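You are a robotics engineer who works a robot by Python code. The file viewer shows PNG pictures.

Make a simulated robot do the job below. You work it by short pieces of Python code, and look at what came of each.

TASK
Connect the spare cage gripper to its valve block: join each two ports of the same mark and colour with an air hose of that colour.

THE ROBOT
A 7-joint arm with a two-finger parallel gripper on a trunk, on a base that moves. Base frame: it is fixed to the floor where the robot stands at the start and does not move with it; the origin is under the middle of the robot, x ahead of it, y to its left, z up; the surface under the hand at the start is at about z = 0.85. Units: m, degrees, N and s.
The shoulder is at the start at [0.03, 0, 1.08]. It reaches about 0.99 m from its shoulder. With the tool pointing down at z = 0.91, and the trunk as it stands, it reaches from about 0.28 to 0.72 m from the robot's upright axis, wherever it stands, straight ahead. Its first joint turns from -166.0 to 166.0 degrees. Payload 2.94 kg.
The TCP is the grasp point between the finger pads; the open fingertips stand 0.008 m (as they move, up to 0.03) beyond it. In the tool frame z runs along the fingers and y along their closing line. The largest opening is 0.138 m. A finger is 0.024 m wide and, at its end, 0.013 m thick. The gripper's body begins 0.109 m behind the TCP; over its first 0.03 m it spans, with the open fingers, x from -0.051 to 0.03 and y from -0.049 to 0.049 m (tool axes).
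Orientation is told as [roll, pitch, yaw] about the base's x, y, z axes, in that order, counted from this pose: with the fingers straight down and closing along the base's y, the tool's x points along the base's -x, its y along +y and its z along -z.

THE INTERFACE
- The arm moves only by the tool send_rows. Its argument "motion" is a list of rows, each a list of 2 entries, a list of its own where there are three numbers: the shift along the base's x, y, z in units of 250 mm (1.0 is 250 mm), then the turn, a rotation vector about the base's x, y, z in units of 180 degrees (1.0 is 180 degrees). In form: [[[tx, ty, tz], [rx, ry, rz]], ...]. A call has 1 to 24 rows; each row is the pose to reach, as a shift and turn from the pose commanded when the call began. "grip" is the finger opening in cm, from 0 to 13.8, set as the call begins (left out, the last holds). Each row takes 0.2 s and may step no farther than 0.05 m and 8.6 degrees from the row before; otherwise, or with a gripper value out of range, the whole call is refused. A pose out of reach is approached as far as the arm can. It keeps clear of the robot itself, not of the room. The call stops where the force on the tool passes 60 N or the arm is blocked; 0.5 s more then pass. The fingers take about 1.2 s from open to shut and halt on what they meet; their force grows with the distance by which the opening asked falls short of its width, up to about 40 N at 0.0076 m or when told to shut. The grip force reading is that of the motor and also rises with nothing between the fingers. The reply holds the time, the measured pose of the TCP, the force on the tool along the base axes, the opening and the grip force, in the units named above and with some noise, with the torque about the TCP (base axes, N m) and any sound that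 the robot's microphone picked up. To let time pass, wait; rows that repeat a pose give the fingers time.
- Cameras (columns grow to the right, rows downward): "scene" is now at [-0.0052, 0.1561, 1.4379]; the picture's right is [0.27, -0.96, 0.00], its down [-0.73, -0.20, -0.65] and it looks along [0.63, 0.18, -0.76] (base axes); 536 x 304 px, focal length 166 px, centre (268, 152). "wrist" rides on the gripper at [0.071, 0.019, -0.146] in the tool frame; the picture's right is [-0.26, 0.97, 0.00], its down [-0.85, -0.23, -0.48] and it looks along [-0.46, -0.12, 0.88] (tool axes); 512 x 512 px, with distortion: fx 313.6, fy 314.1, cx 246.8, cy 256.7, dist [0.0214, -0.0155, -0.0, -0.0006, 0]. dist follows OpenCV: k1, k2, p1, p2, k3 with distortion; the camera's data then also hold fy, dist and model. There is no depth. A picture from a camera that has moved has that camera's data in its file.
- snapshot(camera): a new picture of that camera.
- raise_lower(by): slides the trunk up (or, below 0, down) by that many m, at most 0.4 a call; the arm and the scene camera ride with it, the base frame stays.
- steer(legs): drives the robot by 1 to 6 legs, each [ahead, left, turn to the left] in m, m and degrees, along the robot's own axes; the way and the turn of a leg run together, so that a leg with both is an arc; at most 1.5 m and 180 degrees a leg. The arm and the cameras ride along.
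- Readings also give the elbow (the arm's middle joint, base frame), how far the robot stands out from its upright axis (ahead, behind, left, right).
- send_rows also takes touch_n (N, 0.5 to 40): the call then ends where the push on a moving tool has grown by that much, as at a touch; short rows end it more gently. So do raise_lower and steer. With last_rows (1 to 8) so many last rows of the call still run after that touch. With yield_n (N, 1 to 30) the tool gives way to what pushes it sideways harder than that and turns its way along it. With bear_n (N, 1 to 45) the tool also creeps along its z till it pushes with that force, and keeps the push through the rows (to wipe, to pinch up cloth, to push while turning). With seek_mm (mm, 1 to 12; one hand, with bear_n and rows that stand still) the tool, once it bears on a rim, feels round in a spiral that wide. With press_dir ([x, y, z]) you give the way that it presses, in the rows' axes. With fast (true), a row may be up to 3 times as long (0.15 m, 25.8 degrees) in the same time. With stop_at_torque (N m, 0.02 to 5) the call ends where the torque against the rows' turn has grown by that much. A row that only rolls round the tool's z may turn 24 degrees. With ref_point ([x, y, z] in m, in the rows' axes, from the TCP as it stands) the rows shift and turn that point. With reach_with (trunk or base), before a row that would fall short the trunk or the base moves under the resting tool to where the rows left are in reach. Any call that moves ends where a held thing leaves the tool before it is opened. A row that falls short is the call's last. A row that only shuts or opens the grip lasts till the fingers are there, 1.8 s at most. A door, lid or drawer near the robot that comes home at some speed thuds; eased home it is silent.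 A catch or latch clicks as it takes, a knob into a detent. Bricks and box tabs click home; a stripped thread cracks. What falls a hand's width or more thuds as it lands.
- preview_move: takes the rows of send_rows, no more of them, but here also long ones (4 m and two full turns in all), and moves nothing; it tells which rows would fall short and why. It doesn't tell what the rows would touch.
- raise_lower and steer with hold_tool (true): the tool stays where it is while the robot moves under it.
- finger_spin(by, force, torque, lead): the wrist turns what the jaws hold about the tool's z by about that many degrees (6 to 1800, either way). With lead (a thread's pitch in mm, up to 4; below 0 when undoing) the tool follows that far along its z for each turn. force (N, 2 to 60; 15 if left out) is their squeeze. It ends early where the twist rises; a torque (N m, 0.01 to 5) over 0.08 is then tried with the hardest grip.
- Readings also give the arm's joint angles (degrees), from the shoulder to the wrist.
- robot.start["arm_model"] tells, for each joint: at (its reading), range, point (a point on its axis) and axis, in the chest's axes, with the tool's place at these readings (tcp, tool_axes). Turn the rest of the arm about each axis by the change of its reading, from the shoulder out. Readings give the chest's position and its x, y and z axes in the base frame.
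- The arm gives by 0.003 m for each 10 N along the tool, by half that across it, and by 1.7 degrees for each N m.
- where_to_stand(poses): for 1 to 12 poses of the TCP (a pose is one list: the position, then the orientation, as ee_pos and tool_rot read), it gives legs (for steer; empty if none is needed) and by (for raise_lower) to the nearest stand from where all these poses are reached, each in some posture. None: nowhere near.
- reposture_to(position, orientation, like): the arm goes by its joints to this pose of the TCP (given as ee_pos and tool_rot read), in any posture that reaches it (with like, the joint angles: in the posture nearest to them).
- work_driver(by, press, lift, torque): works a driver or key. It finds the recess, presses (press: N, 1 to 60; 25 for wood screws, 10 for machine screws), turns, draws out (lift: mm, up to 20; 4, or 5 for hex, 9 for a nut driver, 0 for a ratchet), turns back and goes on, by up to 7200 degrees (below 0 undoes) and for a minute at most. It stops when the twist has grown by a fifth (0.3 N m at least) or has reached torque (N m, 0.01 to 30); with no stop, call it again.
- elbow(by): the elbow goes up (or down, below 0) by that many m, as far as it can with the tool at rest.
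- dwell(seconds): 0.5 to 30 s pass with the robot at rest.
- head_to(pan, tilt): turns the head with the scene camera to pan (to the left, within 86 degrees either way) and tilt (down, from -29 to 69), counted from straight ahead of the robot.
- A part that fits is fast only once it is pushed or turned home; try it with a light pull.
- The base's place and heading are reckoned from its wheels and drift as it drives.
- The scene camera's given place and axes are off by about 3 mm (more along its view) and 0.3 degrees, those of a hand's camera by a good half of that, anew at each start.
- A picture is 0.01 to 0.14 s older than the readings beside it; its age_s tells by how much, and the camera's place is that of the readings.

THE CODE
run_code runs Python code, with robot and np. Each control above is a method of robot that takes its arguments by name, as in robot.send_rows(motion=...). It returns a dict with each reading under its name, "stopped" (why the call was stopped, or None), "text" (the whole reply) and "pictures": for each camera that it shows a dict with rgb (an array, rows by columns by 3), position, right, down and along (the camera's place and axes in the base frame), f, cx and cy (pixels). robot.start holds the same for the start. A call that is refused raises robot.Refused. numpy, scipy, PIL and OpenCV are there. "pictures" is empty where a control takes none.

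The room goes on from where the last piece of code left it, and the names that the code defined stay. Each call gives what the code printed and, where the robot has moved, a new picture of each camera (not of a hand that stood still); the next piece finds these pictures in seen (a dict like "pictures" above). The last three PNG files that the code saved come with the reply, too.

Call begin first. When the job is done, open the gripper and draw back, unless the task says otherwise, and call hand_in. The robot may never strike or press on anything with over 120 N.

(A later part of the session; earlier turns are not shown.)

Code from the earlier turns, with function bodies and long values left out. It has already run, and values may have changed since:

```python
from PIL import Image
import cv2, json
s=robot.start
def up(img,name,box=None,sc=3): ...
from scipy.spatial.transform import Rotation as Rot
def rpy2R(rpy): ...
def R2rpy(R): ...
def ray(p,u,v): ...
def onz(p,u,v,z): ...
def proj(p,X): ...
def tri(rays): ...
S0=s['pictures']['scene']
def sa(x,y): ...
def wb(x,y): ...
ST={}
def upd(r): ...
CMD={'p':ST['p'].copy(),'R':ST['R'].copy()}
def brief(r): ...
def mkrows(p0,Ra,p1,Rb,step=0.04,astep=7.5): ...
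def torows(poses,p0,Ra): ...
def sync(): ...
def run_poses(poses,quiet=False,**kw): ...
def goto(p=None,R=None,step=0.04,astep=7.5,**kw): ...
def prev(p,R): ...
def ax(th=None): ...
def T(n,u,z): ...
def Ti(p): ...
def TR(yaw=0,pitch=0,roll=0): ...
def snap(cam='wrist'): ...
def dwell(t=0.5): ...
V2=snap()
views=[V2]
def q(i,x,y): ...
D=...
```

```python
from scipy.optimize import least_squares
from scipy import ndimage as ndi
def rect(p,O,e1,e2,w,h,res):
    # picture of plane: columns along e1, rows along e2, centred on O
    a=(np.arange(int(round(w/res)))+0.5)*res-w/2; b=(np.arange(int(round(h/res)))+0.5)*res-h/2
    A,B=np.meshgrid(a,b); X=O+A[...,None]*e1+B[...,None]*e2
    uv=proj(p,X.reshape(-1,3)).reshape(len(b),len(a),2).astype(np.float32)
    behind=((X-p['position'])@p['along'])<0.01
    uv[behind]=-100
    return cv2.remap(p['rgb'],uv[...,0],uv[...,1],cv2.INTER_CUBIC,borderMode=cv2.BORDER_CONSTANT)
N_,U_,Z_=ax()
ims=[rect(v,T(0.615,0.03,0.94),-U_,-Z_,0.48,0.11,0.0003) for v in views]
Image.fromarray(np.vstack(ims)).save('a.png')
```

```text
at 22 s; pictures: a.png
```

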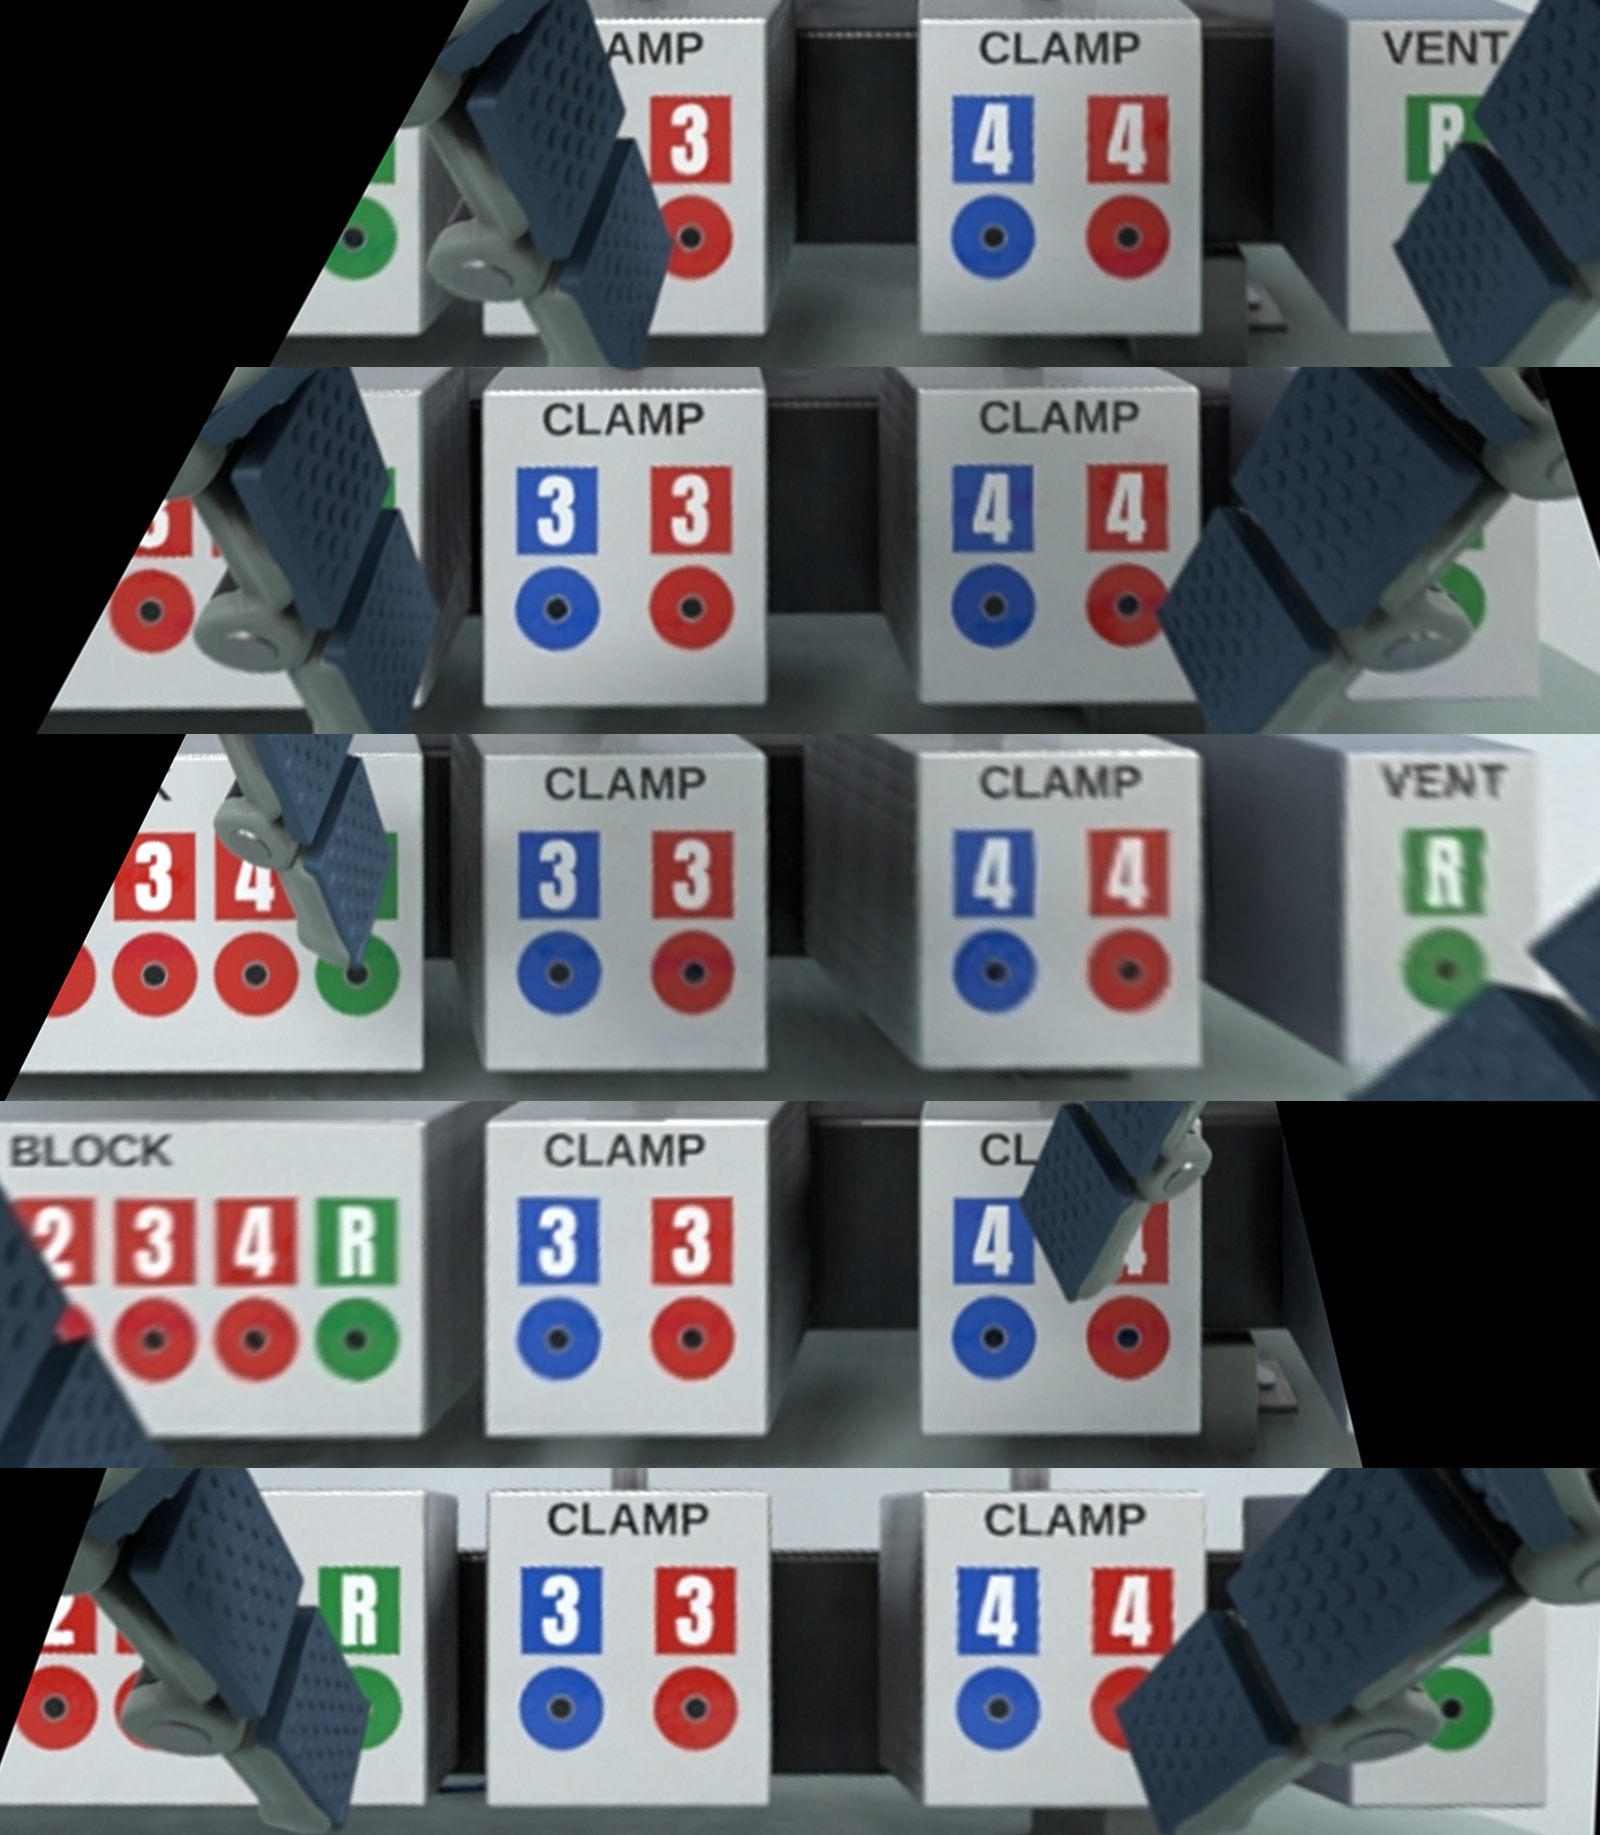

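```python
def colmask(img,c):
    f=img.astype(float); R,G,B=f[...,0],f[...,1],f[...,2]; S=R+G+B+30
    return {'r':(R-(G+B)/2)/S,'b':(B-(R+G)/2)/S,'g':(G-(R+B)/2)/S,'y':((R+G)/2-B)/S}[c]
PORT={'cR':-0.163,'cr4':-0.0685,'cb4':-0.0283,'cr3':0.062,'cb3':0.1023,'vR':0.163}
for i,k in enumerate(['vr4','vr3','vr2','vr1','vb4','vb3','vb2','vb1','vP']): PORT[k]=0.163+0.0303*(i+1)
def pcol(k): return {'R':'g','P':'y'}.get(k[1],k[1])
def find_disc(p,X,c,search=0.005,dbg=None,rad=0.0126):
    # returns pixel of disc centre, quality
    N_,U_,Z_=ax(); res=0.0002
    if (X-p['position'])@p['along']<0.05: return None
    uv=proj(p,X)
    if not(8<uv[0]<504 and 8<uv[1]<504): return None
    w=2*(rad+search+0.004)
    im=rect(p,X,-U_,-Z_,w,w,res); m=colmask(im,c); n=im.shape[0]
    ang=np.radians(np.arange(0,360,6)); cs,sn=np.cos(ang),np.sin(ang)
    ms=ndi.gaussian_filter(m,2)
    yy,xx=np.mgrid[-80:81,-80:81]; rr=np.hypot(xx,yy)*res
    k=((rr>rad-0.002)&(rr<rad-0.0005))*1.0; k/=k.sum(); k2=((rr>rad+0.0005)&(rr<rad+0.002))*1.0; k-=k2/k2.sum()
    sc=cv2.filter2D(ms,-1,k); s_=int(search/res); c0=n//2
    sub=sc[c0-s_:c0+s_+1,c0-s_:c0+s_+1]; iy,ix=np.unravel_index(sub.argmax(),sub.shape); cx,cy=c0-s_+ix,c0-s_+iy
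    g=im.astype(float); ch={'r':g[...,1],'b':g[...,0],'g':g[...,0],'y':g[...,2]}[c]
    for it in range(2):
        rs=np.arange(rad-0.0025,rad+0.0021,res/2)/res; pts=[]
        for a,b in zip(cs,sn):
            co=[cy+rs*b,cx+rs*a]
            pm=ndi.map_coordinates(m,co,order=1); pl=ndi.map_coordinates(ch,co,order=1)
            lo,hi=pl[:8].mean(),pl[-6:].mean()
            if pm[:8].mean()>{'r':.22,'b':.2,'g':.1,'y':.15}[c] and pm[-6:].mean()<0.5*pm[:8].mean() and hi>lo+45:
                j=np.argmax(pl>(lo+hi)/2)
                if j>0:
                    r_=rs[j-1]+((lo+hi)/2-pl[j-1])/(pl[j]-pl[j-1])*0.5; pts.append((cx+r_*a,cy+r_*b))
        if len(pts)<30: return None
        pts=np.array(pts)
        f=least_squares(lambda q:np.hypot(pts[:,0]-q[0],pts[:,1]-q[1])-q[2],[cx,cy,rad/res],loss='soft_l1',f_scale=0.7)
        cx,cy=f.x[:2]
    Xc=X+((cx+0.5)*res-w/2)*(-U_)+((cy+0.5)*res-w/2)*(-Z_)
    return dict(uv=proj(p,Xc),X=Xc,n=len(pts),rad=f.x[2]*res,rms=np.sqrt(np.mean(f.fun**2))*res)
for (n,u,z,yaw,pit,rol) in [(0.50,0.20,0.97,0,-35,0),(0.50,0.14,1.00,45,-20,0),(0.55,0.2,0.97,0,-30,0),(0.54,0.12,0.95,0,-35,0),(0.50,0.15,1.02,-45,-20,0),(0.50,0.08,1.0,0,-5,0),(0.44,0.1,1.0,0,-30,0)]:
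    r=goto(T(n,u,z),TR(yaw=yaw,pitch=pit,roll=rol),quiet=True); dwell(); views.append(snap())
for i,v in enumerate(views):
    Rc=np.stack([v['right'],v['down'],v['along']],1)
    print(i,v['Rt'].T@(v['position']-v['tcp']),Rot.from_matrix(v['Rt'].T@Rc).as_rotvec(degrees=True))
    for k,u in PORT.items():
        d=find_disc(v,T(0.615,u,0.923),pcol(k))
        if d: print('    ',k,(Ti(d['X'])-[0.615,u,0.923])[1:]*1000,d['n'],round(d['rad']*1000,2),round(d['rms']*1000,2))
```

```text
0 [ 0.071   0.0215 -0.1452] [-19.7611 -26.14   102.8849]
     cr4 [0.0696 0.9463] 60 12.52 0.05
     cb4 [0.3298 0.9182] 60 12.54 0.05
     cr3 [0.7797 0.8235] 43 12.56 0.06
     vR [0.6046 0.7088] 35 12.6 0.05
1 [ 0.0717  0.0197 -0.1451] [-19.7241 -26.1122 102.5898]
     cr4 [0.1443 0.5201] 50 12.48 0.07
     cb4 [0.2397 0.3249] 60 12.49 0.07
     cr3 [ 0.5058 -0.2286] 60 12.55 0.07
     cb3 [ 0.4416 -0.5062] 60 12.57 0.07
     vr3 [ 0.8725 -1.2481] 51 12.58 0.11
2 [ 0.0708  0.0196 -0.1454] [-19.8413 -25.9444 102.7072]
     cR [-0.6075  1.3278] 48 12.44 0.1
     cr4 [-0.0989  1.0332] 60 12.41 0.1
     cb4 [-0.0975  0.8343] 60 12.44 0.07
     cr3 [0.1066 0.4926] 60 12.5 0.1
     cb3 [-0.0837  0.3165] 60 12.56 0.06
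     vR [-0.1929  0.0538] 45 12.62 0.05
     vr4 [-0.1675 -0.0708] 60 12.63 0.05
     vr3 [-0.0742 -0.2309] 60 12.63 0.05
3 [ 0.0721  0.019  -0.1449] [-19.9337 -25.9515 102.6762]
     cr4 [0.0527 1.0392] 60 12.48 0.06
     cb4 [0.1154 0.9809] 60 12.49 0.06
     cr3 [0.2044 0.7485] 60 12.46 0.08
     cb3 [0.0446 0.6861] 60 12.47 0.07
     vR [-0.1621  0.47  ] 60 12.47 0.08
     vr4 [-0.1879  0.4577] 60 12.48 0.08
     vr3 [-0.1754  0.3578] 60 12.47 0.09
4 [ 0.0728  0.0209 -0.1454] [-19.7242 -26.1083 102.8836]
     cR [-2.2873 -0.3881] 40 12.48 0.16
     cr4 [-1.4895 -0.3213] 32 12.59 0.08
     cb4 [-1.131 -0.243] 60 12.51 0.06
     cr3 [-0.6897 -0.2018] 60 12.52 0.05
     cb3 [-0.7407 -0.1539] 60 12.56 0.05
     vR [-0.8594 -0.0687] 32 12.56 0.07
     vr2 [-0.5401  0.0324] 45 12.62 0.11
5 [ 0.0723  0.0204 -0.1459] [-19.9749 -25.9623 102.725 ]
     cr4 [-1.7823  0.1647] 43 12.55 0.05
     cb3 [-1.0073  0.0335] 60 12.61 0.07
     vR [-1.0617  0.0093] 60 12.6 0.07
     vr4 [-0.9856 -0.0382] 60 12.58 0.08
     vr3 [-0.8878 -0.0316] 60 12.59 0.07
     vr2 [-0.8009 -0.0785] 60 12.59 0.08
     vr1 [-0.6892 -0.0826] 60 12.59 0.06
6 [ 0.0708  0.0197 -0.1447] [-19.8524 -25.9389 102.7874]
     cr3 [ 0.5348 -2.1293] 60 12.56 0.07
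     cb3 [ 0.4139 -2.2757] 49 12.59 0.11
     vR [ 0.3302 -2.6281] 60 12.57 0.08
     vr4 [ 0.4258 -2.7194] 60 12.52 0.08
     vr3 [ 0.5284 -2.9064] 60 12.52 0.06
     vr2 [ 0.6783 -3.0696] 60 12.51 0.08
     vr1 [ 0.8931 -3.1179] 60 12.51 0.09
     vb4 [ 1.1923 -3.389 ] 60 12.58 0.09
     vb3 [ 1.388  -3.5426] 60 12.53 0.07
     vb2 [ 1.789  -3.6783] 60 12.49 0.09
     vb1 [ 2.1077 -3.8859] 56 12.51 0.07
     vP [ 2.6813 -4.0399] 60 12.44 0.11
7 [ 0.0714  0.0185 -0.1454] [-19.8654 -26.223  102.6521]
     cb3 [-2.1956  0.7971] 42 12.54 0.1
     vR [-2.3735  0.6103] 60 12.59 0.06
     vr4 [-2.3422  0.5018] 60 12.6 0.08
     vr3 [-2.3024  0.3709] 60 12.64 0.05
     vr2 [-2.2263  0.2532] 60 12.63 0.06
     vr1 [-2.1909  0.1272] 42 12.58 0.08
     vb3 [-1.8063 -0.0779] 40 12.67 0.05
     vb2 [-1.5396 -0.1913] 40 12.63 0.07
8 [ 0.0702  0.0205 -0.1448] [-19.9237 -25.947  102.9225]
     cr3 [0.0782 0.0839] 60 12.58 0.07
     cb3 [-0.0546  0.1116] 60 12.6 0.05
     vR [-0.164   0.1237] 60 12.59 0.07
     vr4 [-0.1727  0.1794] 60 12.59 0.07
     vr1 [-0.0235  0.2468] 48 12.57 0.33
9 [ 0.0719  0.0199 -0.1445] [-19.8732 -25.9098 102.847 ]
     cR [-2.1389 -0.7459] 34 12.38 0.11
     cr4 [-1.7404 -1.1071] 43 12.39 0.11
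     cb4 [-1.5771 -1.1345] 54 12.41 0.12
     cr3 [-1.2638 -1.3179] 60 12.41 0.14
     cb3 [-1.43   -1.4445] 60 12.51 0.06
     vR [-1.5245 -1.5734] 60 12.58 0.07
     vr4 [-1.4231 -1.758 ] 59 12.53 0.13
     vr3 [-1.3744 -1.7764] 60 12.61 0.07
     vr2 [-1.2953 -1.87  ] 60 12.64 0.05
     vr1 [-1.1782 -1.9654] 41 12.65 0.08
10 [ 0.0702  0.0189 -0.1452] [-19.9444 -25.8622 102.7794]
     cr4 [-0.2235  1.1423] 60 12.46 0.09
     cb4 [-0.1747  0.8758] 60 12.44 0.07
     cr3 [-0.04    0.2619] 60 12.47 0.1
     cb3 [-0.1676  0.066 ] 60 12.51 0.1
     vR [-0.269  -0.3532] 60 12.56 0.09
     vr4 [-0.2295 -0.5376] 60 12.54 0.08
11 [ 0.0718  0.0192 -0.1454] [-19.9247 -25.9488 102.8611]
     cr4 [-1.6155 -0.5053] 43 12.52 0.07
     cb4 [-1.2615 -0.4825] 60 12.46 0.06
     cr3 [-0.9004 -0.6009] 60 12.47 0.06
     cb3 [-1.0052 -0.6158] 60 12.5 0.07
     vR [-1.1576 -0.7278] 60 12.49 0.07
     vr4 [-1.1593 -0.7808] 60 12.53 0.06
     vr3 [-1.26   -0.8014] 43 12.46 0.11
at 36 s; pictures: scene, wrist
```

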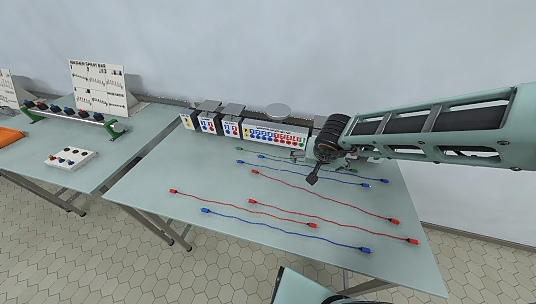

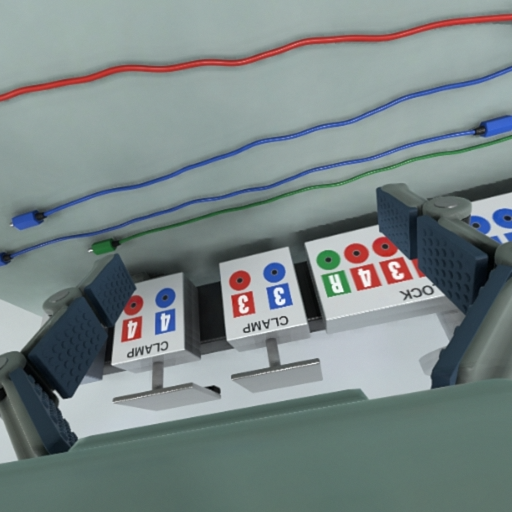

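```python
def camR(v): return np.stack([v['right'],v['down'],v['along']],1)
def withpose(v,Rc,pc):
    w=dict(v); w['right'],w['down'],w['along']=Rc[:,0],Rc[:,1],Rc[:,2]; w['position']=pc; return w
obs=[]
for i,v in enumerate(views):
    for k,u in PORT.items():
        d=find_disc(v,T(0.615,u,0.923),pcol(k))
        if d and d['n']>=45 and d['rms']<0.00015: obs.append((i,k,d['uv']))
keys=sorted({k for _,k,_ in obs},key=lambda k:PORT[k])
Rtc0=Rot.from_rotvec([-19.86,-26.0,102.77],degrees=True).as_matrix(); ptc0=np.array([0.0714,0.0197,-0.1452])
def model(x,mode):
    dR=Rot.from_rotvec(x[:3]).as_matrix(); vs=[]
    for v in views:
        if mode=='A': Rc,pc=camR(v),v['position']
        else: Rc,pc=v['Rt']@Rtc0,v['tcp']+v['Rt']@ptc0
        vs.append(withpose(v,Rc@dR,pc+Rc@x[3:6]))
    P={k:T(x[6]+x[7]*x[9+j],x[9+j],x[8]) for j,k in enumerate(keys)}
    return vs,P
def res(x,mode):
    vs,P=model(x,mode)
    return np.concatenate([proj(vs[i],P[k])-uv for i,k,uv in obs]+[x[3:6]*100])
for mode in 'AB':
    x0=np.r_[np.zeros(6),0.615,0,0.923,[PORT[k] for k in keys]]
    f=least_squares(res,x0,args=(mode,),x_scale=1e-3)
    print(mode,np.sqrt(np.mean(f.fun**2)),np.degrees(f.x[:3]),f.x[3:6]*1000,f.x[6:9],f.x[9:],np.diff(f.x[9:]))
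    e=f.fun[:-3].reshape(-1,2)
    for i in range(len(views)): print(i,e[[o[0]==i for o in obs]].mean(0),end=' ')
    print()
    if mode=='A': fA=f
    else: fB=f
```

```text
A 0.6069545822996221 [-0.3418  0.1638 -0.1127] [-0.7217 -1.748   0.4753] [ 0.6148 -0.0103  0.9235] [-0.1654 -0.0684 -0.0283  0.0623  0.1022  0.1623  0.1923  0.2224  0.252   0.2826  0.3119  0.3416  0.3716  0.4014  0.4314] [0.097  0.0401 0.0906 0.0399 0.06   0.0301 0.03   0.0296 0.0306 0.0293 0.0298 0.03   0.0298 0.03  ]
0 [-0.2151 -0.0231] 1 [-0.1331  0.6303] 2 [-0.456  -0.1963] 3 [ 0.2118 -0.7165] 4 [1.0247 0.5205] 5 [-0.4403 -0.3578] 6 [-0.3128  0.7148] 7 [ 1.0865 -1.4703] 8 [-0.3279  0.19  ] 9 [0.2527 0.3444] 10 [-0.1437 -0.4661] 11 [ 0.5778 -0.0071] 
B 0.6267984936012602 [-0.035   0.2935 -0.3126] [-1.1537  1.0582 -0.6708] [ 0.6147 -0.0133  0.9254] [-0.1649 -0.0683 -0.0282  0.0622  0.1021  0.1623  0.1924  0.2226  0.252   0.2815  0.3113  0.341   0.3709  0.4006  0.4306] [0.0966 0.0401 0.0904 0.0399 0.0602 0.0301 0.0302 0.0294 0.0295 0.0298 0.0297 0.0299 0.0297 0.0299]
0 [1.2058 0.2857] 1 [-0.8834  0.3925] 2 [-0.385  0.488] 3 [ 0.0224 -1.1198] 4 [ 1.0231 -0.395 ] 5 [ 0.4936 -0.5888] 6 [-0.0772  0.4886] 7 [-0.8187 -0.5435] 8 [1.2321 0.9083] 9 [ 0.0612 -0.5223] 10 [-0.3784  0.1122] 11 [0.0491 0.3338]
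at 36 s; pictures: none, as the robot has not moved
```

```python
def avgpose(v):
    Ra,pa=camR(v),v['position']; Rb,pb=v['Rt']@Rtc0,v['tcp']+v['Rt']@ptc0
    return (Rot.from_rotvec(Rot.from_matrix(Rb@Ra.T).as_rotvec()/2).as_matrix()@Ra,(pa+pb)/2)
def model(x,mode):
    dR=Rot.from_rotvec(x[:3]).as_matrix(); vs=[]
    for v in views:
        Rc,pc=avgpose(v)
        vs.append(withpose(v,Rc@dR,pc+Rc@x[3:6]))
    P={k:T(x[6]+x[7]*x[9+j],x[9+j],x[8]) for j,k in enumerate(keys)}
    return vs,P
f=least_squares(res,x0,args=('C',),x_scale=1e-3); fC=f
print(np.sqrt(np.mean(f.fun**2)),np.degrees(f.x[:3]),f.x[3:6]*1000,f.x[6:9],f.x[9:],np.diff(f.x[9:]))
HE_R=Rot.from_rotvec(f.x[:3]).as_matrix(); HE_p=f.x[3:6].copy()
def cal(v):
    Rc,pc=avgpose(v); w=withpose(v,Rc@HE_R,pc+Rc@HE_p); w['raw']=(camR(v),v['position']); return w
def look(t=0.5):
    if t: dwell(t)
    return cal(snap())
r=goto(T(0.5,0.05,1.12),TR(pitch=-15),quiet=True)
r=upd(robot.raise_lower(by=0.13)); sync(); print(r['text'])
for p,R in [(T(0.74,0.05,1.2),TR(pitch=-10)),(T(0.70,0.05,1.2),TR(pitch=0)),(T(0.76,0.05,1.15),TR(pitch=-10))]: prev(p,R)
```

```text
0.5049913343952398 [-0.1879  0.2314 -0.2114] [-0.9552 -0.3647 -0.0608] [ 0.6148 -0.0117  0.9244] [-0.1651 -0.0683 -0.0282  0.0623  0.1022  0.1623  0.1924  0.2225  0.252   0.282   0.3116  0.3413  0.3712  0.401   0.431 ] [0.0967 0.0401 0.0905 0.0399 0.0601 0.0301 0.0301 0.0295 0.03   0.0295 0.0298 0.0299 0.0297 0.03  ]
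time: 39.2
ee_pos: [0.483, 0.1362, 1.2514]
tool_rot: [0.3, -15.2, 9.9]
force: [0.1, 0.1, -0.1]
torque: [0.03, -0.04, 0.02]
opening: 0.1379
finger_force: 0.0
joint angles: [53.8, 30.3, 96.5, 101.0, 140.3, -71.7, -140.7]
elbow: [0.1605, -0.1223, 1.5196]
trunk travel left (down, up): [-0.43, 0.024]
robot x, y, heading: [0.0014, 0.0004, -0.2]
stands out: [0.511, 0.283, 0.283, 0.283]
chest position: [-0.0, 0.0001, 1.2071]
chest axes: [[1.0, 0.0, 0.0], [0.0, 1.0, 0.0], [0.0, 0.0, 1.0]]
head pan, tilt: [25.1, 45.1]
every row is in reach
would fall short: row 1 (row 1: the arm is stretched; short by 0.009 m and 1.0 degrees; no clear posture reaches the last pose from here; it does with the base 0.1 m ahead and 0.0 to the left; it does with the tool turned by [3.0, -15.0, 0.0] degrees about the base axes; with reach_with the robot looks for a place from which the rows are in reach)
would fall short: row 1 (row 1: joint 7 at its end (1 is at the shoulder); short by 0.005 m and 0.0 degrees; no clear posture reaches the last pose from here; it does with the base 0.1 m ahead and 0.0 to the left; it does with the tool turned by [3.0, -15.0, 0.0] degrees about the base axes; with reach_with the robot looks for a place from which the rows are in reach)
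at 39 s; pictures: scene, wrist
```

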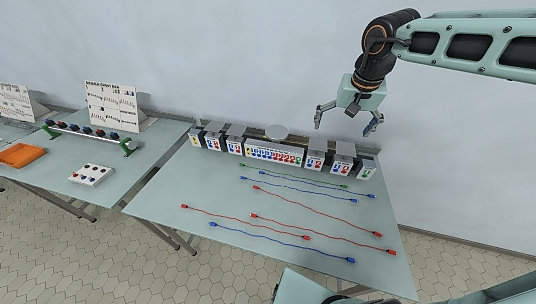

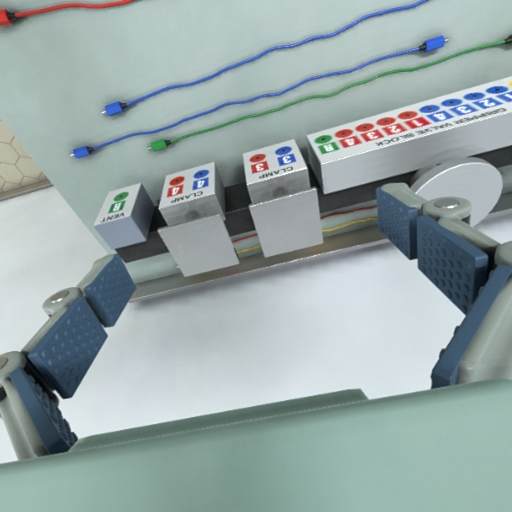

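```python
AM=s['arm_model']; Q0=np.array(AM['at']); QR=np.array(AM['range']); AP=np.array(AM['point']); AA=np.array(AM['axis']); AA/=np.linalg.norm(AA,axis=1)[:,None]
def chest():
    r=ST['r']; return np.array(r['chest position']),np.array(r['chest axes']).T
def fk(q,ch=None):
    cp,cR=ch or chest()
    R=np.eye(3);t=np.zeros(3);pts=[];axs=[]
    for i in range(7):
        pts.append(cp+cR@(R@AP[i]+t)); axs.append(cR@R@AA[i])
        Ri=Rot.from_rotvec(AA[i]*np.radians(q[i]-Q0[i])).as_matrix()
        t=R@(AP[i]-Ri@AP[i])+t; R=R@Ri
    return cp+cR@(R@np.array(AM['tcp'])+t),cR@R@np.array(AM['tool_axes']).T,np.array(pts),np.array(axs)
def ik(p,R,q0,ch=None,pref=None,w=0.002):
    pref=np.array(q0 if pref is None else pref,float)
    W=np.array([0.3,0.3,1.0,0.3,0.5,0.3,0.1])
    def f(q):
        a,b,_,_=fk(q,ch)
        return np.r_[(a-p)*100,Rot.from_matrix(b@R.T).as_rotvec()*30,w*W*(q-pref)]
    o=least_squares(f,np.clip(q0,QR[:,0]+2.1,QR[:,1]-2.1),bounds=(QR[:,0]+2,QR[:,1]-2))
    return o.x,np.linalg.norm(o.fun[:3])/100,np.degrees(np.linalg.norm(o.fun[3:6])/30)
a,b,pts,_=fk(ST['r']['joint angles']); print(a-ST['p'],R2rpy(b),pts)
QN=np.array([0,20,0,90,0,60,0.])
q_,e1,e2=ik(T(0.5,0.05,1.25),TR(pitch=-10),QN); print(q_,e1,e2)
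def repost(p,R,q):
    r=upd(robot.reposture_to(position=list(map(float,p)),orientation=list(map(float,R2rpy(R))),like=list(map(float,q)))); sync(); brief(r); print('q',r['joint angles']); return r
for n,yaw,pit in [(0.7,90,0),(0.7,-90,0),(0.72,90,-20),(0.74,90,-30),(0.78,90,-30),(0.82,90,-30)]:
  for z in (1.15,0.88):
    print(n,yaw,pit,z,ik(T(n,0.0,z),TR(yaw=yaw,pitch=pit),QN))
```

```text
[ 0.0001  0.0001 -0.0027] [  0.2388 -15.1546  10.019 ] [[ 0.03    0.0001  1.0671]
 [ 0.03    0.0001  1.2071]
 [ 0.0621 -0.0439  1.3003]
 [ 0.1627 -0.1237  1.5199]
 [ 0.253  -0.0511  1.5371]
 [ 0.4133  0.1228  1.5113]
 [ 0.4313  0.1263  1.4437]]
[-16.2899   6.9802   1.2591  95.5281  -1.5736  67.5843   7.9883] 1.359334487570067e-07 2.289466015522089e-05
0.7 90 0 1.15 (array([-10.3452,  57.7176,   0.3739,  29.431 ,  -0.3125,  92.8507, -89.4802]), np.float64(3.466995180660734e-06), np.float64(0.0006157192848660613))
0.7 90 0 0.88 (array([-10.1931,  70.1392,   0.6025,  49.8344,  -0.6488,  60.0281, -89.2874]), np.float64(1.1412910301440666e-06), np.float64(0.0001935485829650808))
0.7 -90 0 1.15 (array([-10.4314,  57.7172,   0.0332,  29.4313,  -0.0241,  92.8503,  90.4383]), np.float64(3.4653964505579757e-06), np.float64(0.0006154655686805603))
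0.7 -90 0 0.88 (array([-10.4495,  70.1379,  -0.0207,  49.8346,   0.0279,  60.0267,  90.4192]), np.float64(1.1412668448022855e-06), np.float64(0.0001940475097737734))
0.72 90 -20 1.15 (array([ -2.3593,  68.5479,   3.5338,  11.0329,  17.0142, 101.1839, -92.9281]), np.float64(0.00600406830031138), np.float64(0.9967576587059161))
0.72 90 -20 0.88 (array([  -1.4549,   79.4458,    4.5458,   33.406 ,   16.2958,   70.6544, -103.513 ]), np.float64(2.588525780841374e-06), np.float64(0.0004614669518881202))
0.74 90 -30 1.15 (array([  1.042 ,  70.4489,   4.6163,  11.0251,  26.0081,  99.5484, -94.4756]), np.float64(0.017491664327297835), np.float64(2.9316200991901744))
0.74 90 -30 0.88 (array([   0.9496,   91.8209,    5.4867,   11.0299,   24.1402,   82.3693, -104.9129]), np.float64(0.008201358516748898), np.float64(1.4187998908908395))
0.78 90 -30 1.15 (array([  0.8352,  70.9542,   6.8075,  11.0222,  24.0207,  95.1758, -94.1522]), np.float64(0.03870584694269774), np.float64(6.594856934168973))
0.78 90 -30 0.88 (array([   0.3203,   91.539 ,    5.1327,   11.0234,   24.7174,   78.6444, -104.322 ]), np.float64(0.029754181482011224), np.float64(5.121395044359072))
0.82 90 -30 1.15 (array([  1.0952,  71.6049,  14.0732,  11.0207,  17.0801,  90.5764, -93.3986]), np.float64(0.059702668906069484), np.float64(10.28303390067974))
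0.82 90 -30 0.88 (array([   0.1978,   91.4176,    9.9647,   11.0245,   19.9771,   74.6623, -103.322 ]), np.float64(0.051626929956180796), np.float64(8.801848557118317))
at 39 s; pictures: none, as the robot has not moved
```

```python
r=repost(T(0.5,0.05,1.25),TR(pitch=-10),q_)
r=goto(T(0.68,0.0,1.2),TR(yaw=-90,pitch=0,roll=0))
B1=look()
r=goto(T(0.68,-0.05,1.2),TR(yaw=90,pitch=0,roll=0))
B2=look()
print(r['joint angles'])
up(np.hstack([B1['rgb'],B2['rgb']]),'a.png',None,1.8)
```

```text
t 46.0 pos [0.4834 0.1359 1.2514] rot [0.1, -10.1, 10.0] F [-0.7, -0.1, 0.1] T [-0.02, -0.05, 0.0] open 0.1379 ff 0.0 stop None
q [-10.9, 7.0, 7.1, 96.1, -2.3, 66.9, 8.5]
t 49.0 pos [0.67   0.1186 1.1991] rot [-0.1, 0.2, -80.1] F [-0.2, -0.2, -0.3] T [0.03, 0.0, 0.05] open 0.1379 ff 0.0 stop None
   | joints allow a turn about the tool's z of: [90.0, -270.0]
!! stopped/short None [ 0.0044 -0.0218  0.0012]
t 53.1 pos [0.674  0.0906 1.1988] rot [0.2, 0.1, 177.9] F [0.5, 0.5, -0.4] T [-0.05, -0.03, 0.0] open 0.1379 ff 0.1 stop None
   | out of reach, approached as far as the arm can: row 14 (row 14: joint 7 at its end (1 is at the shoulder); short by 0.001 m and 3.0 degrees)
   | joints allow a turn about the tool's z of: [0.0, -340.0]
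[-25.1, 67.7, -91.8, 32.0, 79.0, 109.6, 172.9]
at 54 s; pictures: scene, wrist, a.png
```

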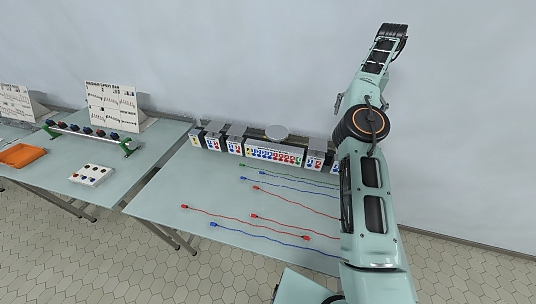

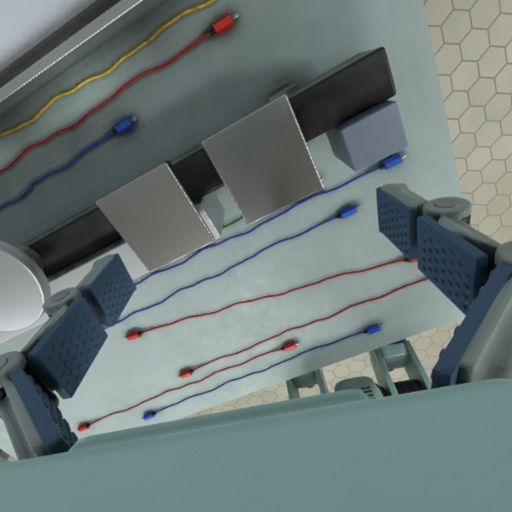

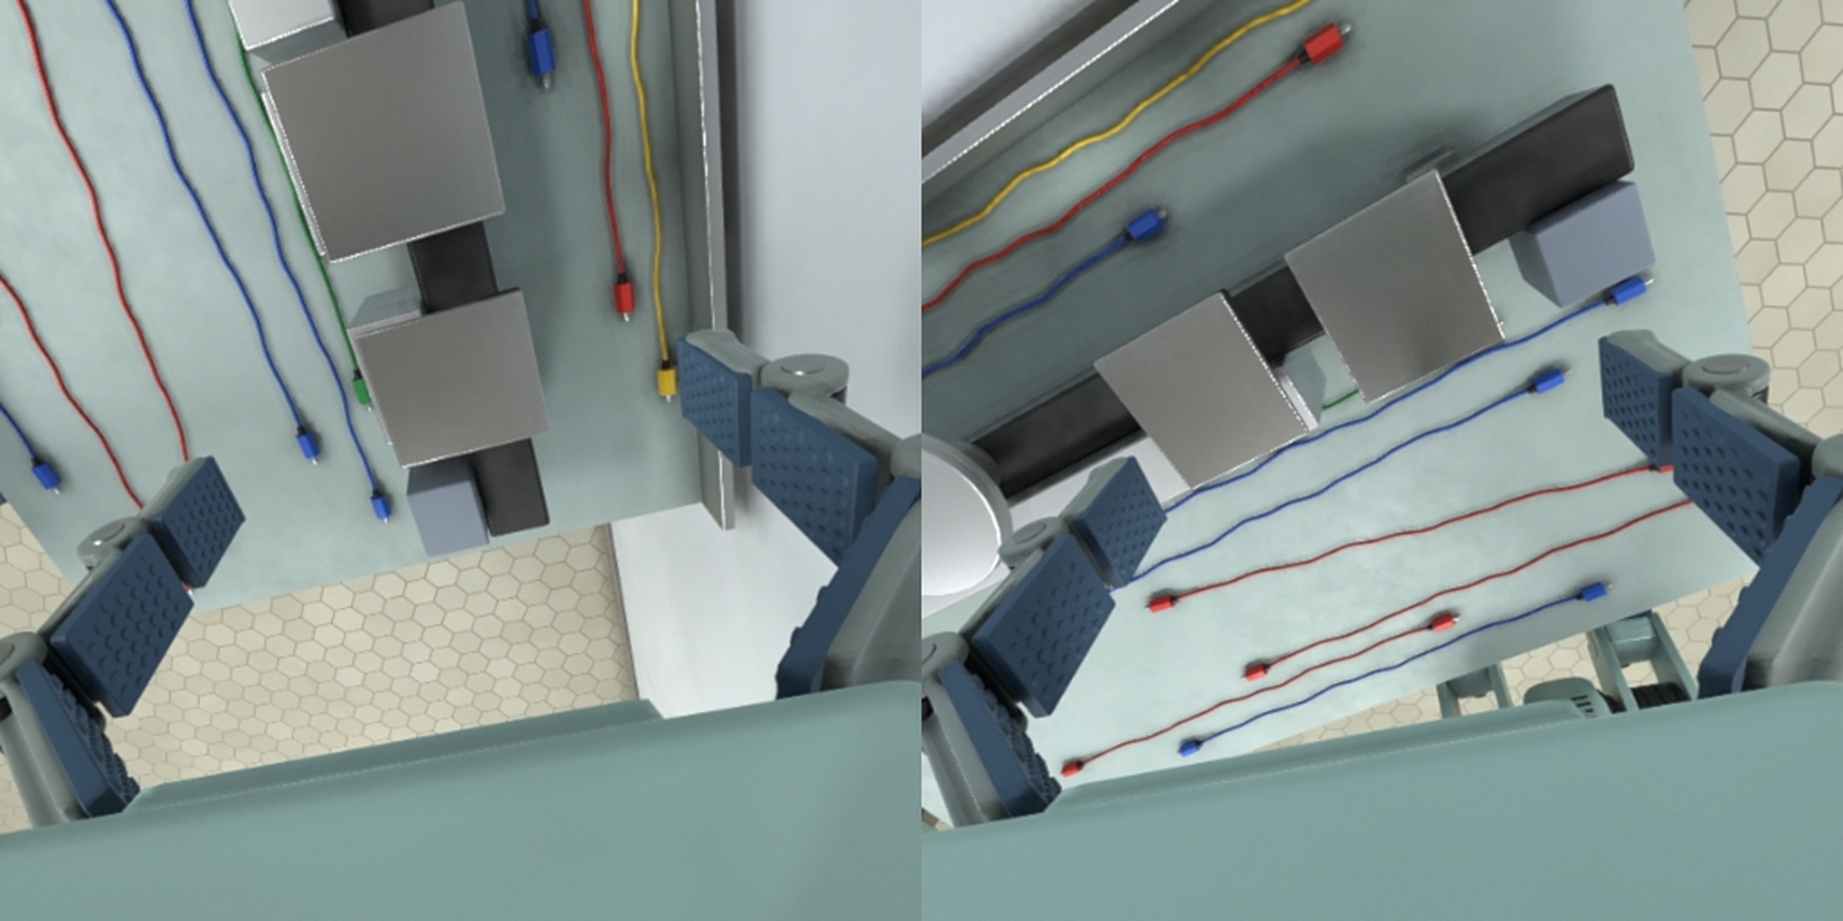

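```python
TH=10.67
def ang(R):
    r=R2rpy(R); y=(r[2]-TH+180)%360-180; return np.array([y,r[1],r[0]])
def mv(p=None,a=None,step=0.04,astep=7.5,hold=0,**kw):
    # p in table frame (n,u,z), a=(yaw,pitch,roll); interpolates the angles
    a0=ang(CMD['R']); a1=a0 if a is None else np.array(list(a)+[0]*(3-len(a)),float)
    p0=CMD['p']; p1=p0 if p is None else T(*p)
    n=int(max(1,np.ceil(np.linalg.norm(p1-p0)/step),np.ceil(np.linalg.norm(a1-a0)*1.05/astep)))
    poses=[(p0+(p1-p0)*k/n,TR(*(a0+(a1-a0)*k/n))) for k in range(1,n+1)]
    return run_poses(poses+[poses[-1]]*hold,**kw)
def q2(i,x,y): return ray([B1,B2][i],(x-i*921.6+0.5)/1.8-0.5,(y+0.5)/1.8-0.5)
for k,a,b in [('blue',(541,50),(1146,224)),('red',(624,298),(1324,43)),('pl3 back r',(503,212),(1225,294)),('pl3 back l',(465,2),(1095,362)),('pl4 back r',(549,430),(1438,170)),('pl4 front r',(402,466),(1503,337)),('beam back',(548,524),(1614,86))]:
    X,e=tri([q2(0,*a),q2(1,*b)]); print(k,Ti(X),e)
def oz(r,z): o,d=r; return Ti(o+d*(z-o[2])/d[2])
print('yellow',oz(q2(0,667,381),0.857),'rail foot',oz(q2(0,702,503),0.85),oz(q2(0,667,0),0.85),'railtop',oz(q2(0,722,528),0.905),oz(q2(0,734,528),0.905),'wall',oz(q2(0,612,525),0),oz(q2(0,637,700),0))
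print(ang(CMD['R']))
r=mv((0.66,0.0,1.2),(-90,0)) if ang(CMD['R'])[0]<0 else None
```

```text
blue [0.7827 0.1079 0.8521] [0.0003704085917819273, 0.00037040859178198596]
red [ 0.8167 -0.0768  0.8626] [0.0008668468087977043, 0.0008668468087979283]
pl3 back r [0.7216 0.0304 1.0222] [0.0002607669325133926, 0.00026076693251331917]
pl3 back l [0.7242 0.1182 1.0254] [0.00012986746158693668, 0.00012986746158672434]
pl4 back r [ 0.7223 -0.0997  1.0213] [0.00010089232504248168, 0.00010089232504258346]
pl4 front r [ 0.6266 -0.0983  1.0235] [0.0006774176251681452, 0.0006774176251683046]
beam back [ 0.7105 -0.2078  0.9689] [0.00026415222442953835, 0.00026415222442942413]
yellow [ 0.8459 -0.1631  0.857 ] rail foot [ 0.8712 -0.3103  0.85  ] [0.8713 0.1125 0.85  ] railtop [ 0.8685 -0.3019  0.905 ] [ 0.8792 -0.3048  0.905 ] wall [ 0.914 -0.962  0.   ] [ 0.9003 -1.7209  0.    ]
[167.23   0.1    0.2 ]
at 54 s; pictures: none, as the robot has not moved
```

```python
p0=CMD['p'].copy()
r=run_poses([(p0+(T(0.62,0.0,1.22)-p0)*k/16,TR(-193+k*103/16,0)) for k in range(1,17)])
r=mv((0.55,0.0,1.25),(0,0),quiet=True); print(r['joint angles'])
q_,e1,e2=ik(T(0.66,0.12,1.22),TR(90,0),QN); print(q_,e1,e2)
r=repost(T(0.66,0.12,1.22),TR(90,0),q_)
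B3=look()
SC=robot.head_to(pan=25,tilt=55)['pictures'].get('scene') or snap('scene')
def topmap(v,n0,n1,u0,u1,z=0.853,res=0.001):
    N_,U_,Z_=ax(); return rect(v,T((n0+n1)/2,(u0+u1)/2,z),-U_,-N_,u1-u0,n1-n0,res)
up(B3['rgb'],'a.png',None,2)
Image.fromarray(topmap(S0,0.1,0.95,-0.4,1.0)).save('b.png')
```

```text
t 57.3 pos [0.6093 0.1136 1.22  ] rot [-0.3, 0.2, -79.4] F [-0.4, 0.3, -0.5] T [0.06, 0.03, -0.02] open 0.1379 ff 0.1 stop None
   | joints allow a turn about the tool's z of: [110.0, -250.0]
[-52.9, 39.6, -73.5, 74.2, 37.5, 92.1, -25.2]
[-21.7771  50.8522   0.6423  31.4837  -0.5087  97.6559 -78.5652] 3.0284052041213403e-06 0.0005287050898857767
t 63.1 pos [0.6257 0.2402 1.2199] rot [0.0, -0.1, 100.8] F [-0.4, -0.6, -0.2] T [0.0, 0.02, 0.0] open 0.1379 ff 0.1 stop None
q [-21.8, 50.6, 0.0, 32.0, 0.1, 97.3, -78.8]
at 65 s; pictures: scene, wrist, a.png, b.png
```

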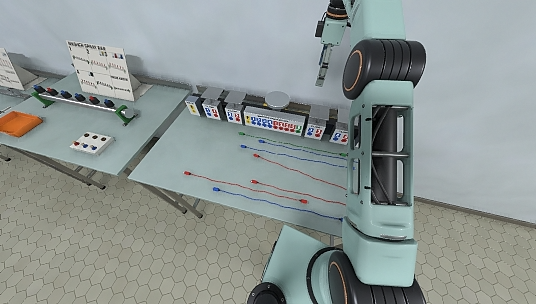

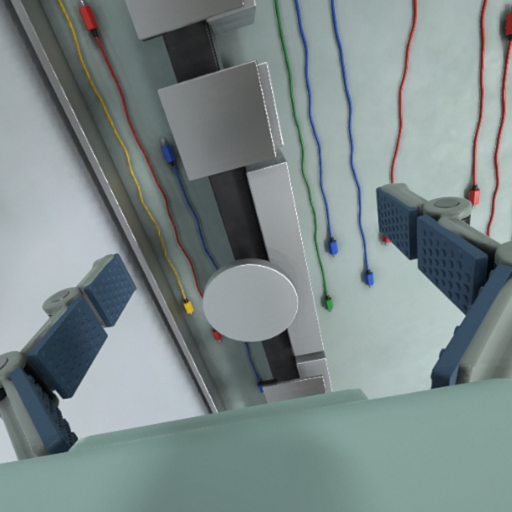

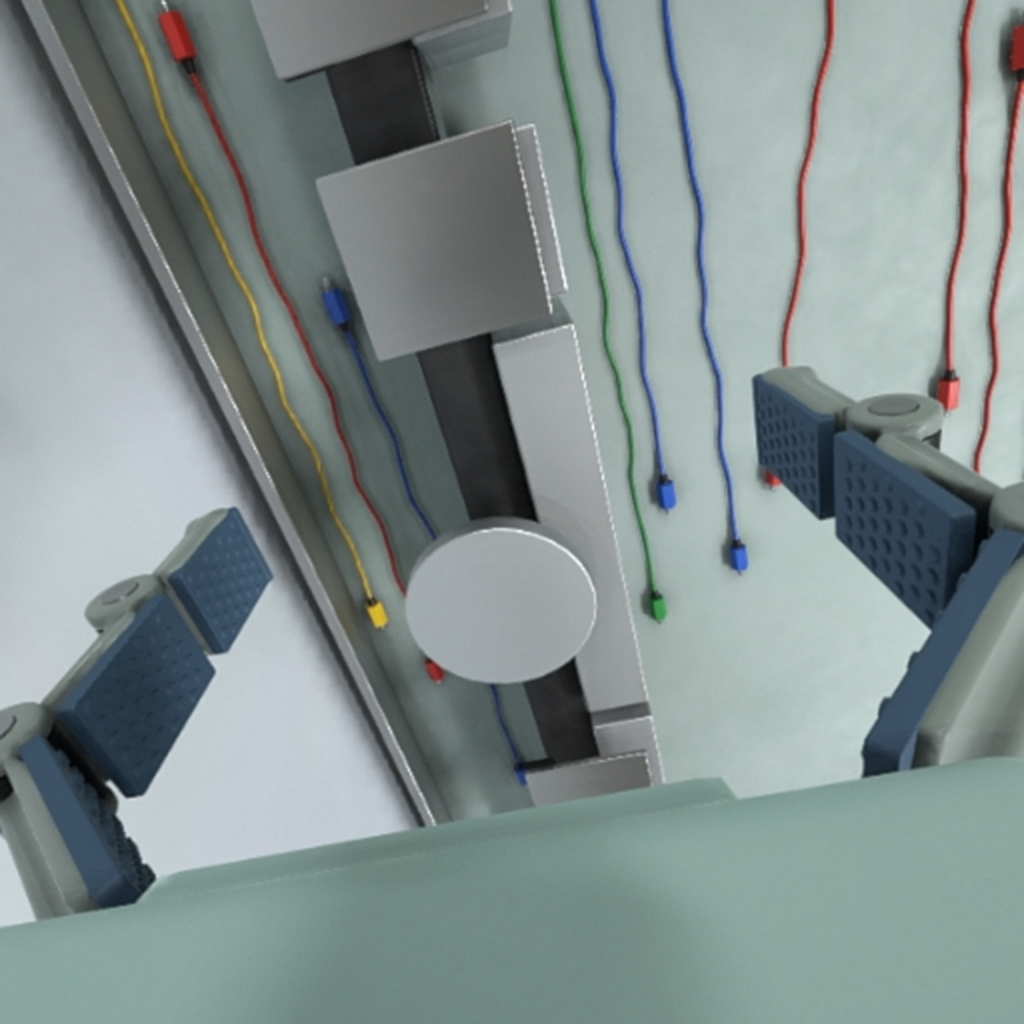

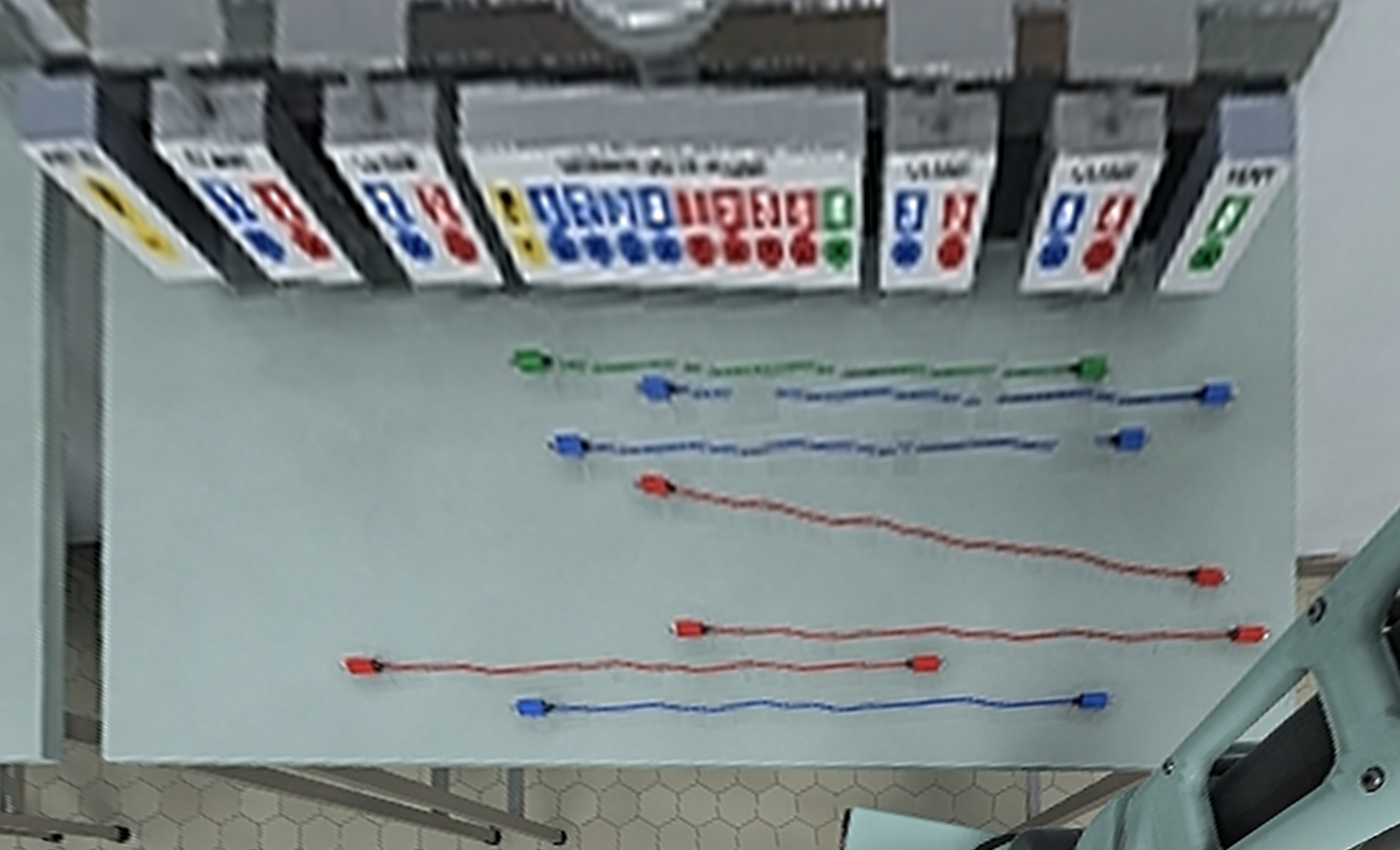

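```python
r=mv((0.45,0.12,1.28),(20,0),grip=2.4); print(r['joint angles'])
r=robot.head_to(pan=15,tilt=20); 
hp=r['pictures']['scene']['position']; print(Ti(hp))
q_,e1,e2=ik(T(0.36,0.16,1.36),TR(0,0),QN); print(q_,e1,e2)
r=repost(T(0.36,0.16,1.36),TR(0,0),q_)
dwell(); G1=snap('scene'); GW=look(0)
print(proj(G1,ST['p']))
Rt=ST['R']
im=rect(G1,ST['p']-Rt[:,2]*0.06,-Rt[:,1],Rt[:,2],0.24,0.24,0.0003)
for k in range(-12,13):
    c=int(400+k*0.01/0.0003); col=(255,0,0) if k%5==0 else (255,255,0)
    if 0<=c<800: im[c,::4]=col; im[::4,c]=col
Image.fromarray(im).save('a.png'); up(GW['rgb'],'b.png',None,2)
```

```text
t 67.2 pos [0.4212 0.2013 1.279 ] rot [-0.2, 0.0, 30.4] F [0.0, -0.3, 0.2] T [-0.02, 0.03, 0.03] open 0.0234 ff 0.1 stop None
   | joints allow a turn about the tool's z of: [180.0, -170.0]
[-35.0, 8.7, -8.7, 88.6, 1.1, 82.9, -4.1]
Traceback (most recent call last):
  File "code17", line 4, in <module>
    hp=r['pictures']['scene']['position']; print(Ti(hp))
       ~~~~~~~~~~~~~^^^^^^^^^
KeyError: 'scene'
at 69 s; pictures: scene, wrist
```

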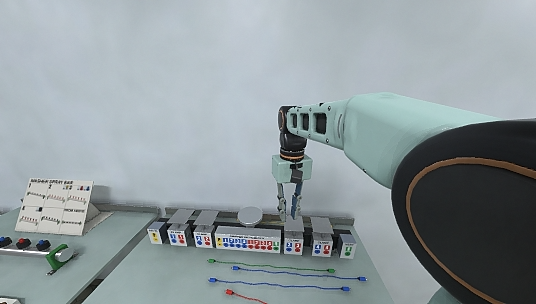

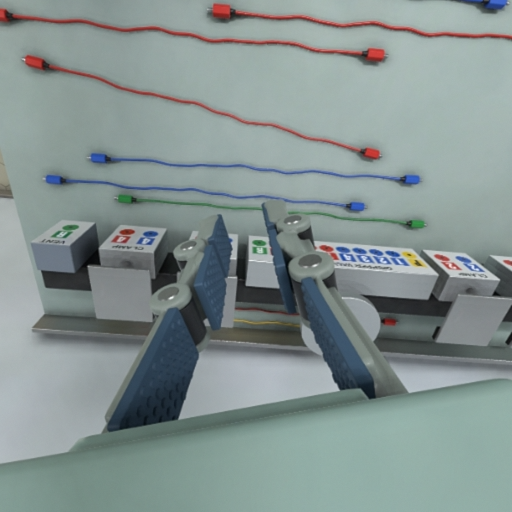

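```python
hp=snap('scene')['position']; print(Ti(hp))
q_,e1,e2=ik(T(0.27,0.30,1.42),TR(25,-10),QN); print(q_,e1,e2)
r=repost(T(0.27,0.30,1.42),TR(25,-10),q_)
robot.head_to(pan=38,tilt=15)
dwell(); G1=snap('scene'); GW=look(0)
print(proj(G1,ST['p']))
Rt=ST['R']
def grid(im,res,cen=None):
    im=im.copy(); h,w=im.shape[:2]
    for k in range(-60,61):
        col=(255,0,0) if k%5==0 else (255,255,0)
        c=int(round(w/2+k*0.01/res))
        if 0<=c<w: im[::4,c]=col
        c=int(round(h/2+k*0.01/res))
        if 0<=c<h: im[c,::4]=col
    return im
im=rect(G1,ST['p']-Rt[:,2]*0.05,-Rt[:,1],Rt[:,2],0.2,0.24,0.0002)
Image.fromarray(grid(im,0.0002)).save('a.png'); up(GW['rgb'],'b.png',None,2)
```

```text
[0.0392 0.1546 1.6134]
[-59.7043  -2.9934   5.8464  79.4002  -4.6823  94.8682  29.1308] 4.890315065630559e-07 9.757109950768022e-05
Traceback (most recent call last):
  File "code18", line 4, in <module>
    r=repost(T(0.27,0.30,1.42),TR(25,-10),q_)
  File "code13", line 25, in repost
    r=upd(robot.reposture_to(position=list(map(float,p)),orientation=list(map(float,R2rpy(R))),like=list(map(float,q)))); sync(); brief(r); print('q',r['joint angles']); return r
          ~~~~~~~~~~~~~~~~~~^^^^^^^^^^^^^^^^^^^^^^^^^^^^^^^^^^^^^^^^^^^^^^^^^^^^^^^^^^^^^^^^^^^^^^^^^^^^^^^^^^^^^^^^^^^
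Refused: it found no way there; nothing moved
at 69 s; pictures: scene, wrist
```

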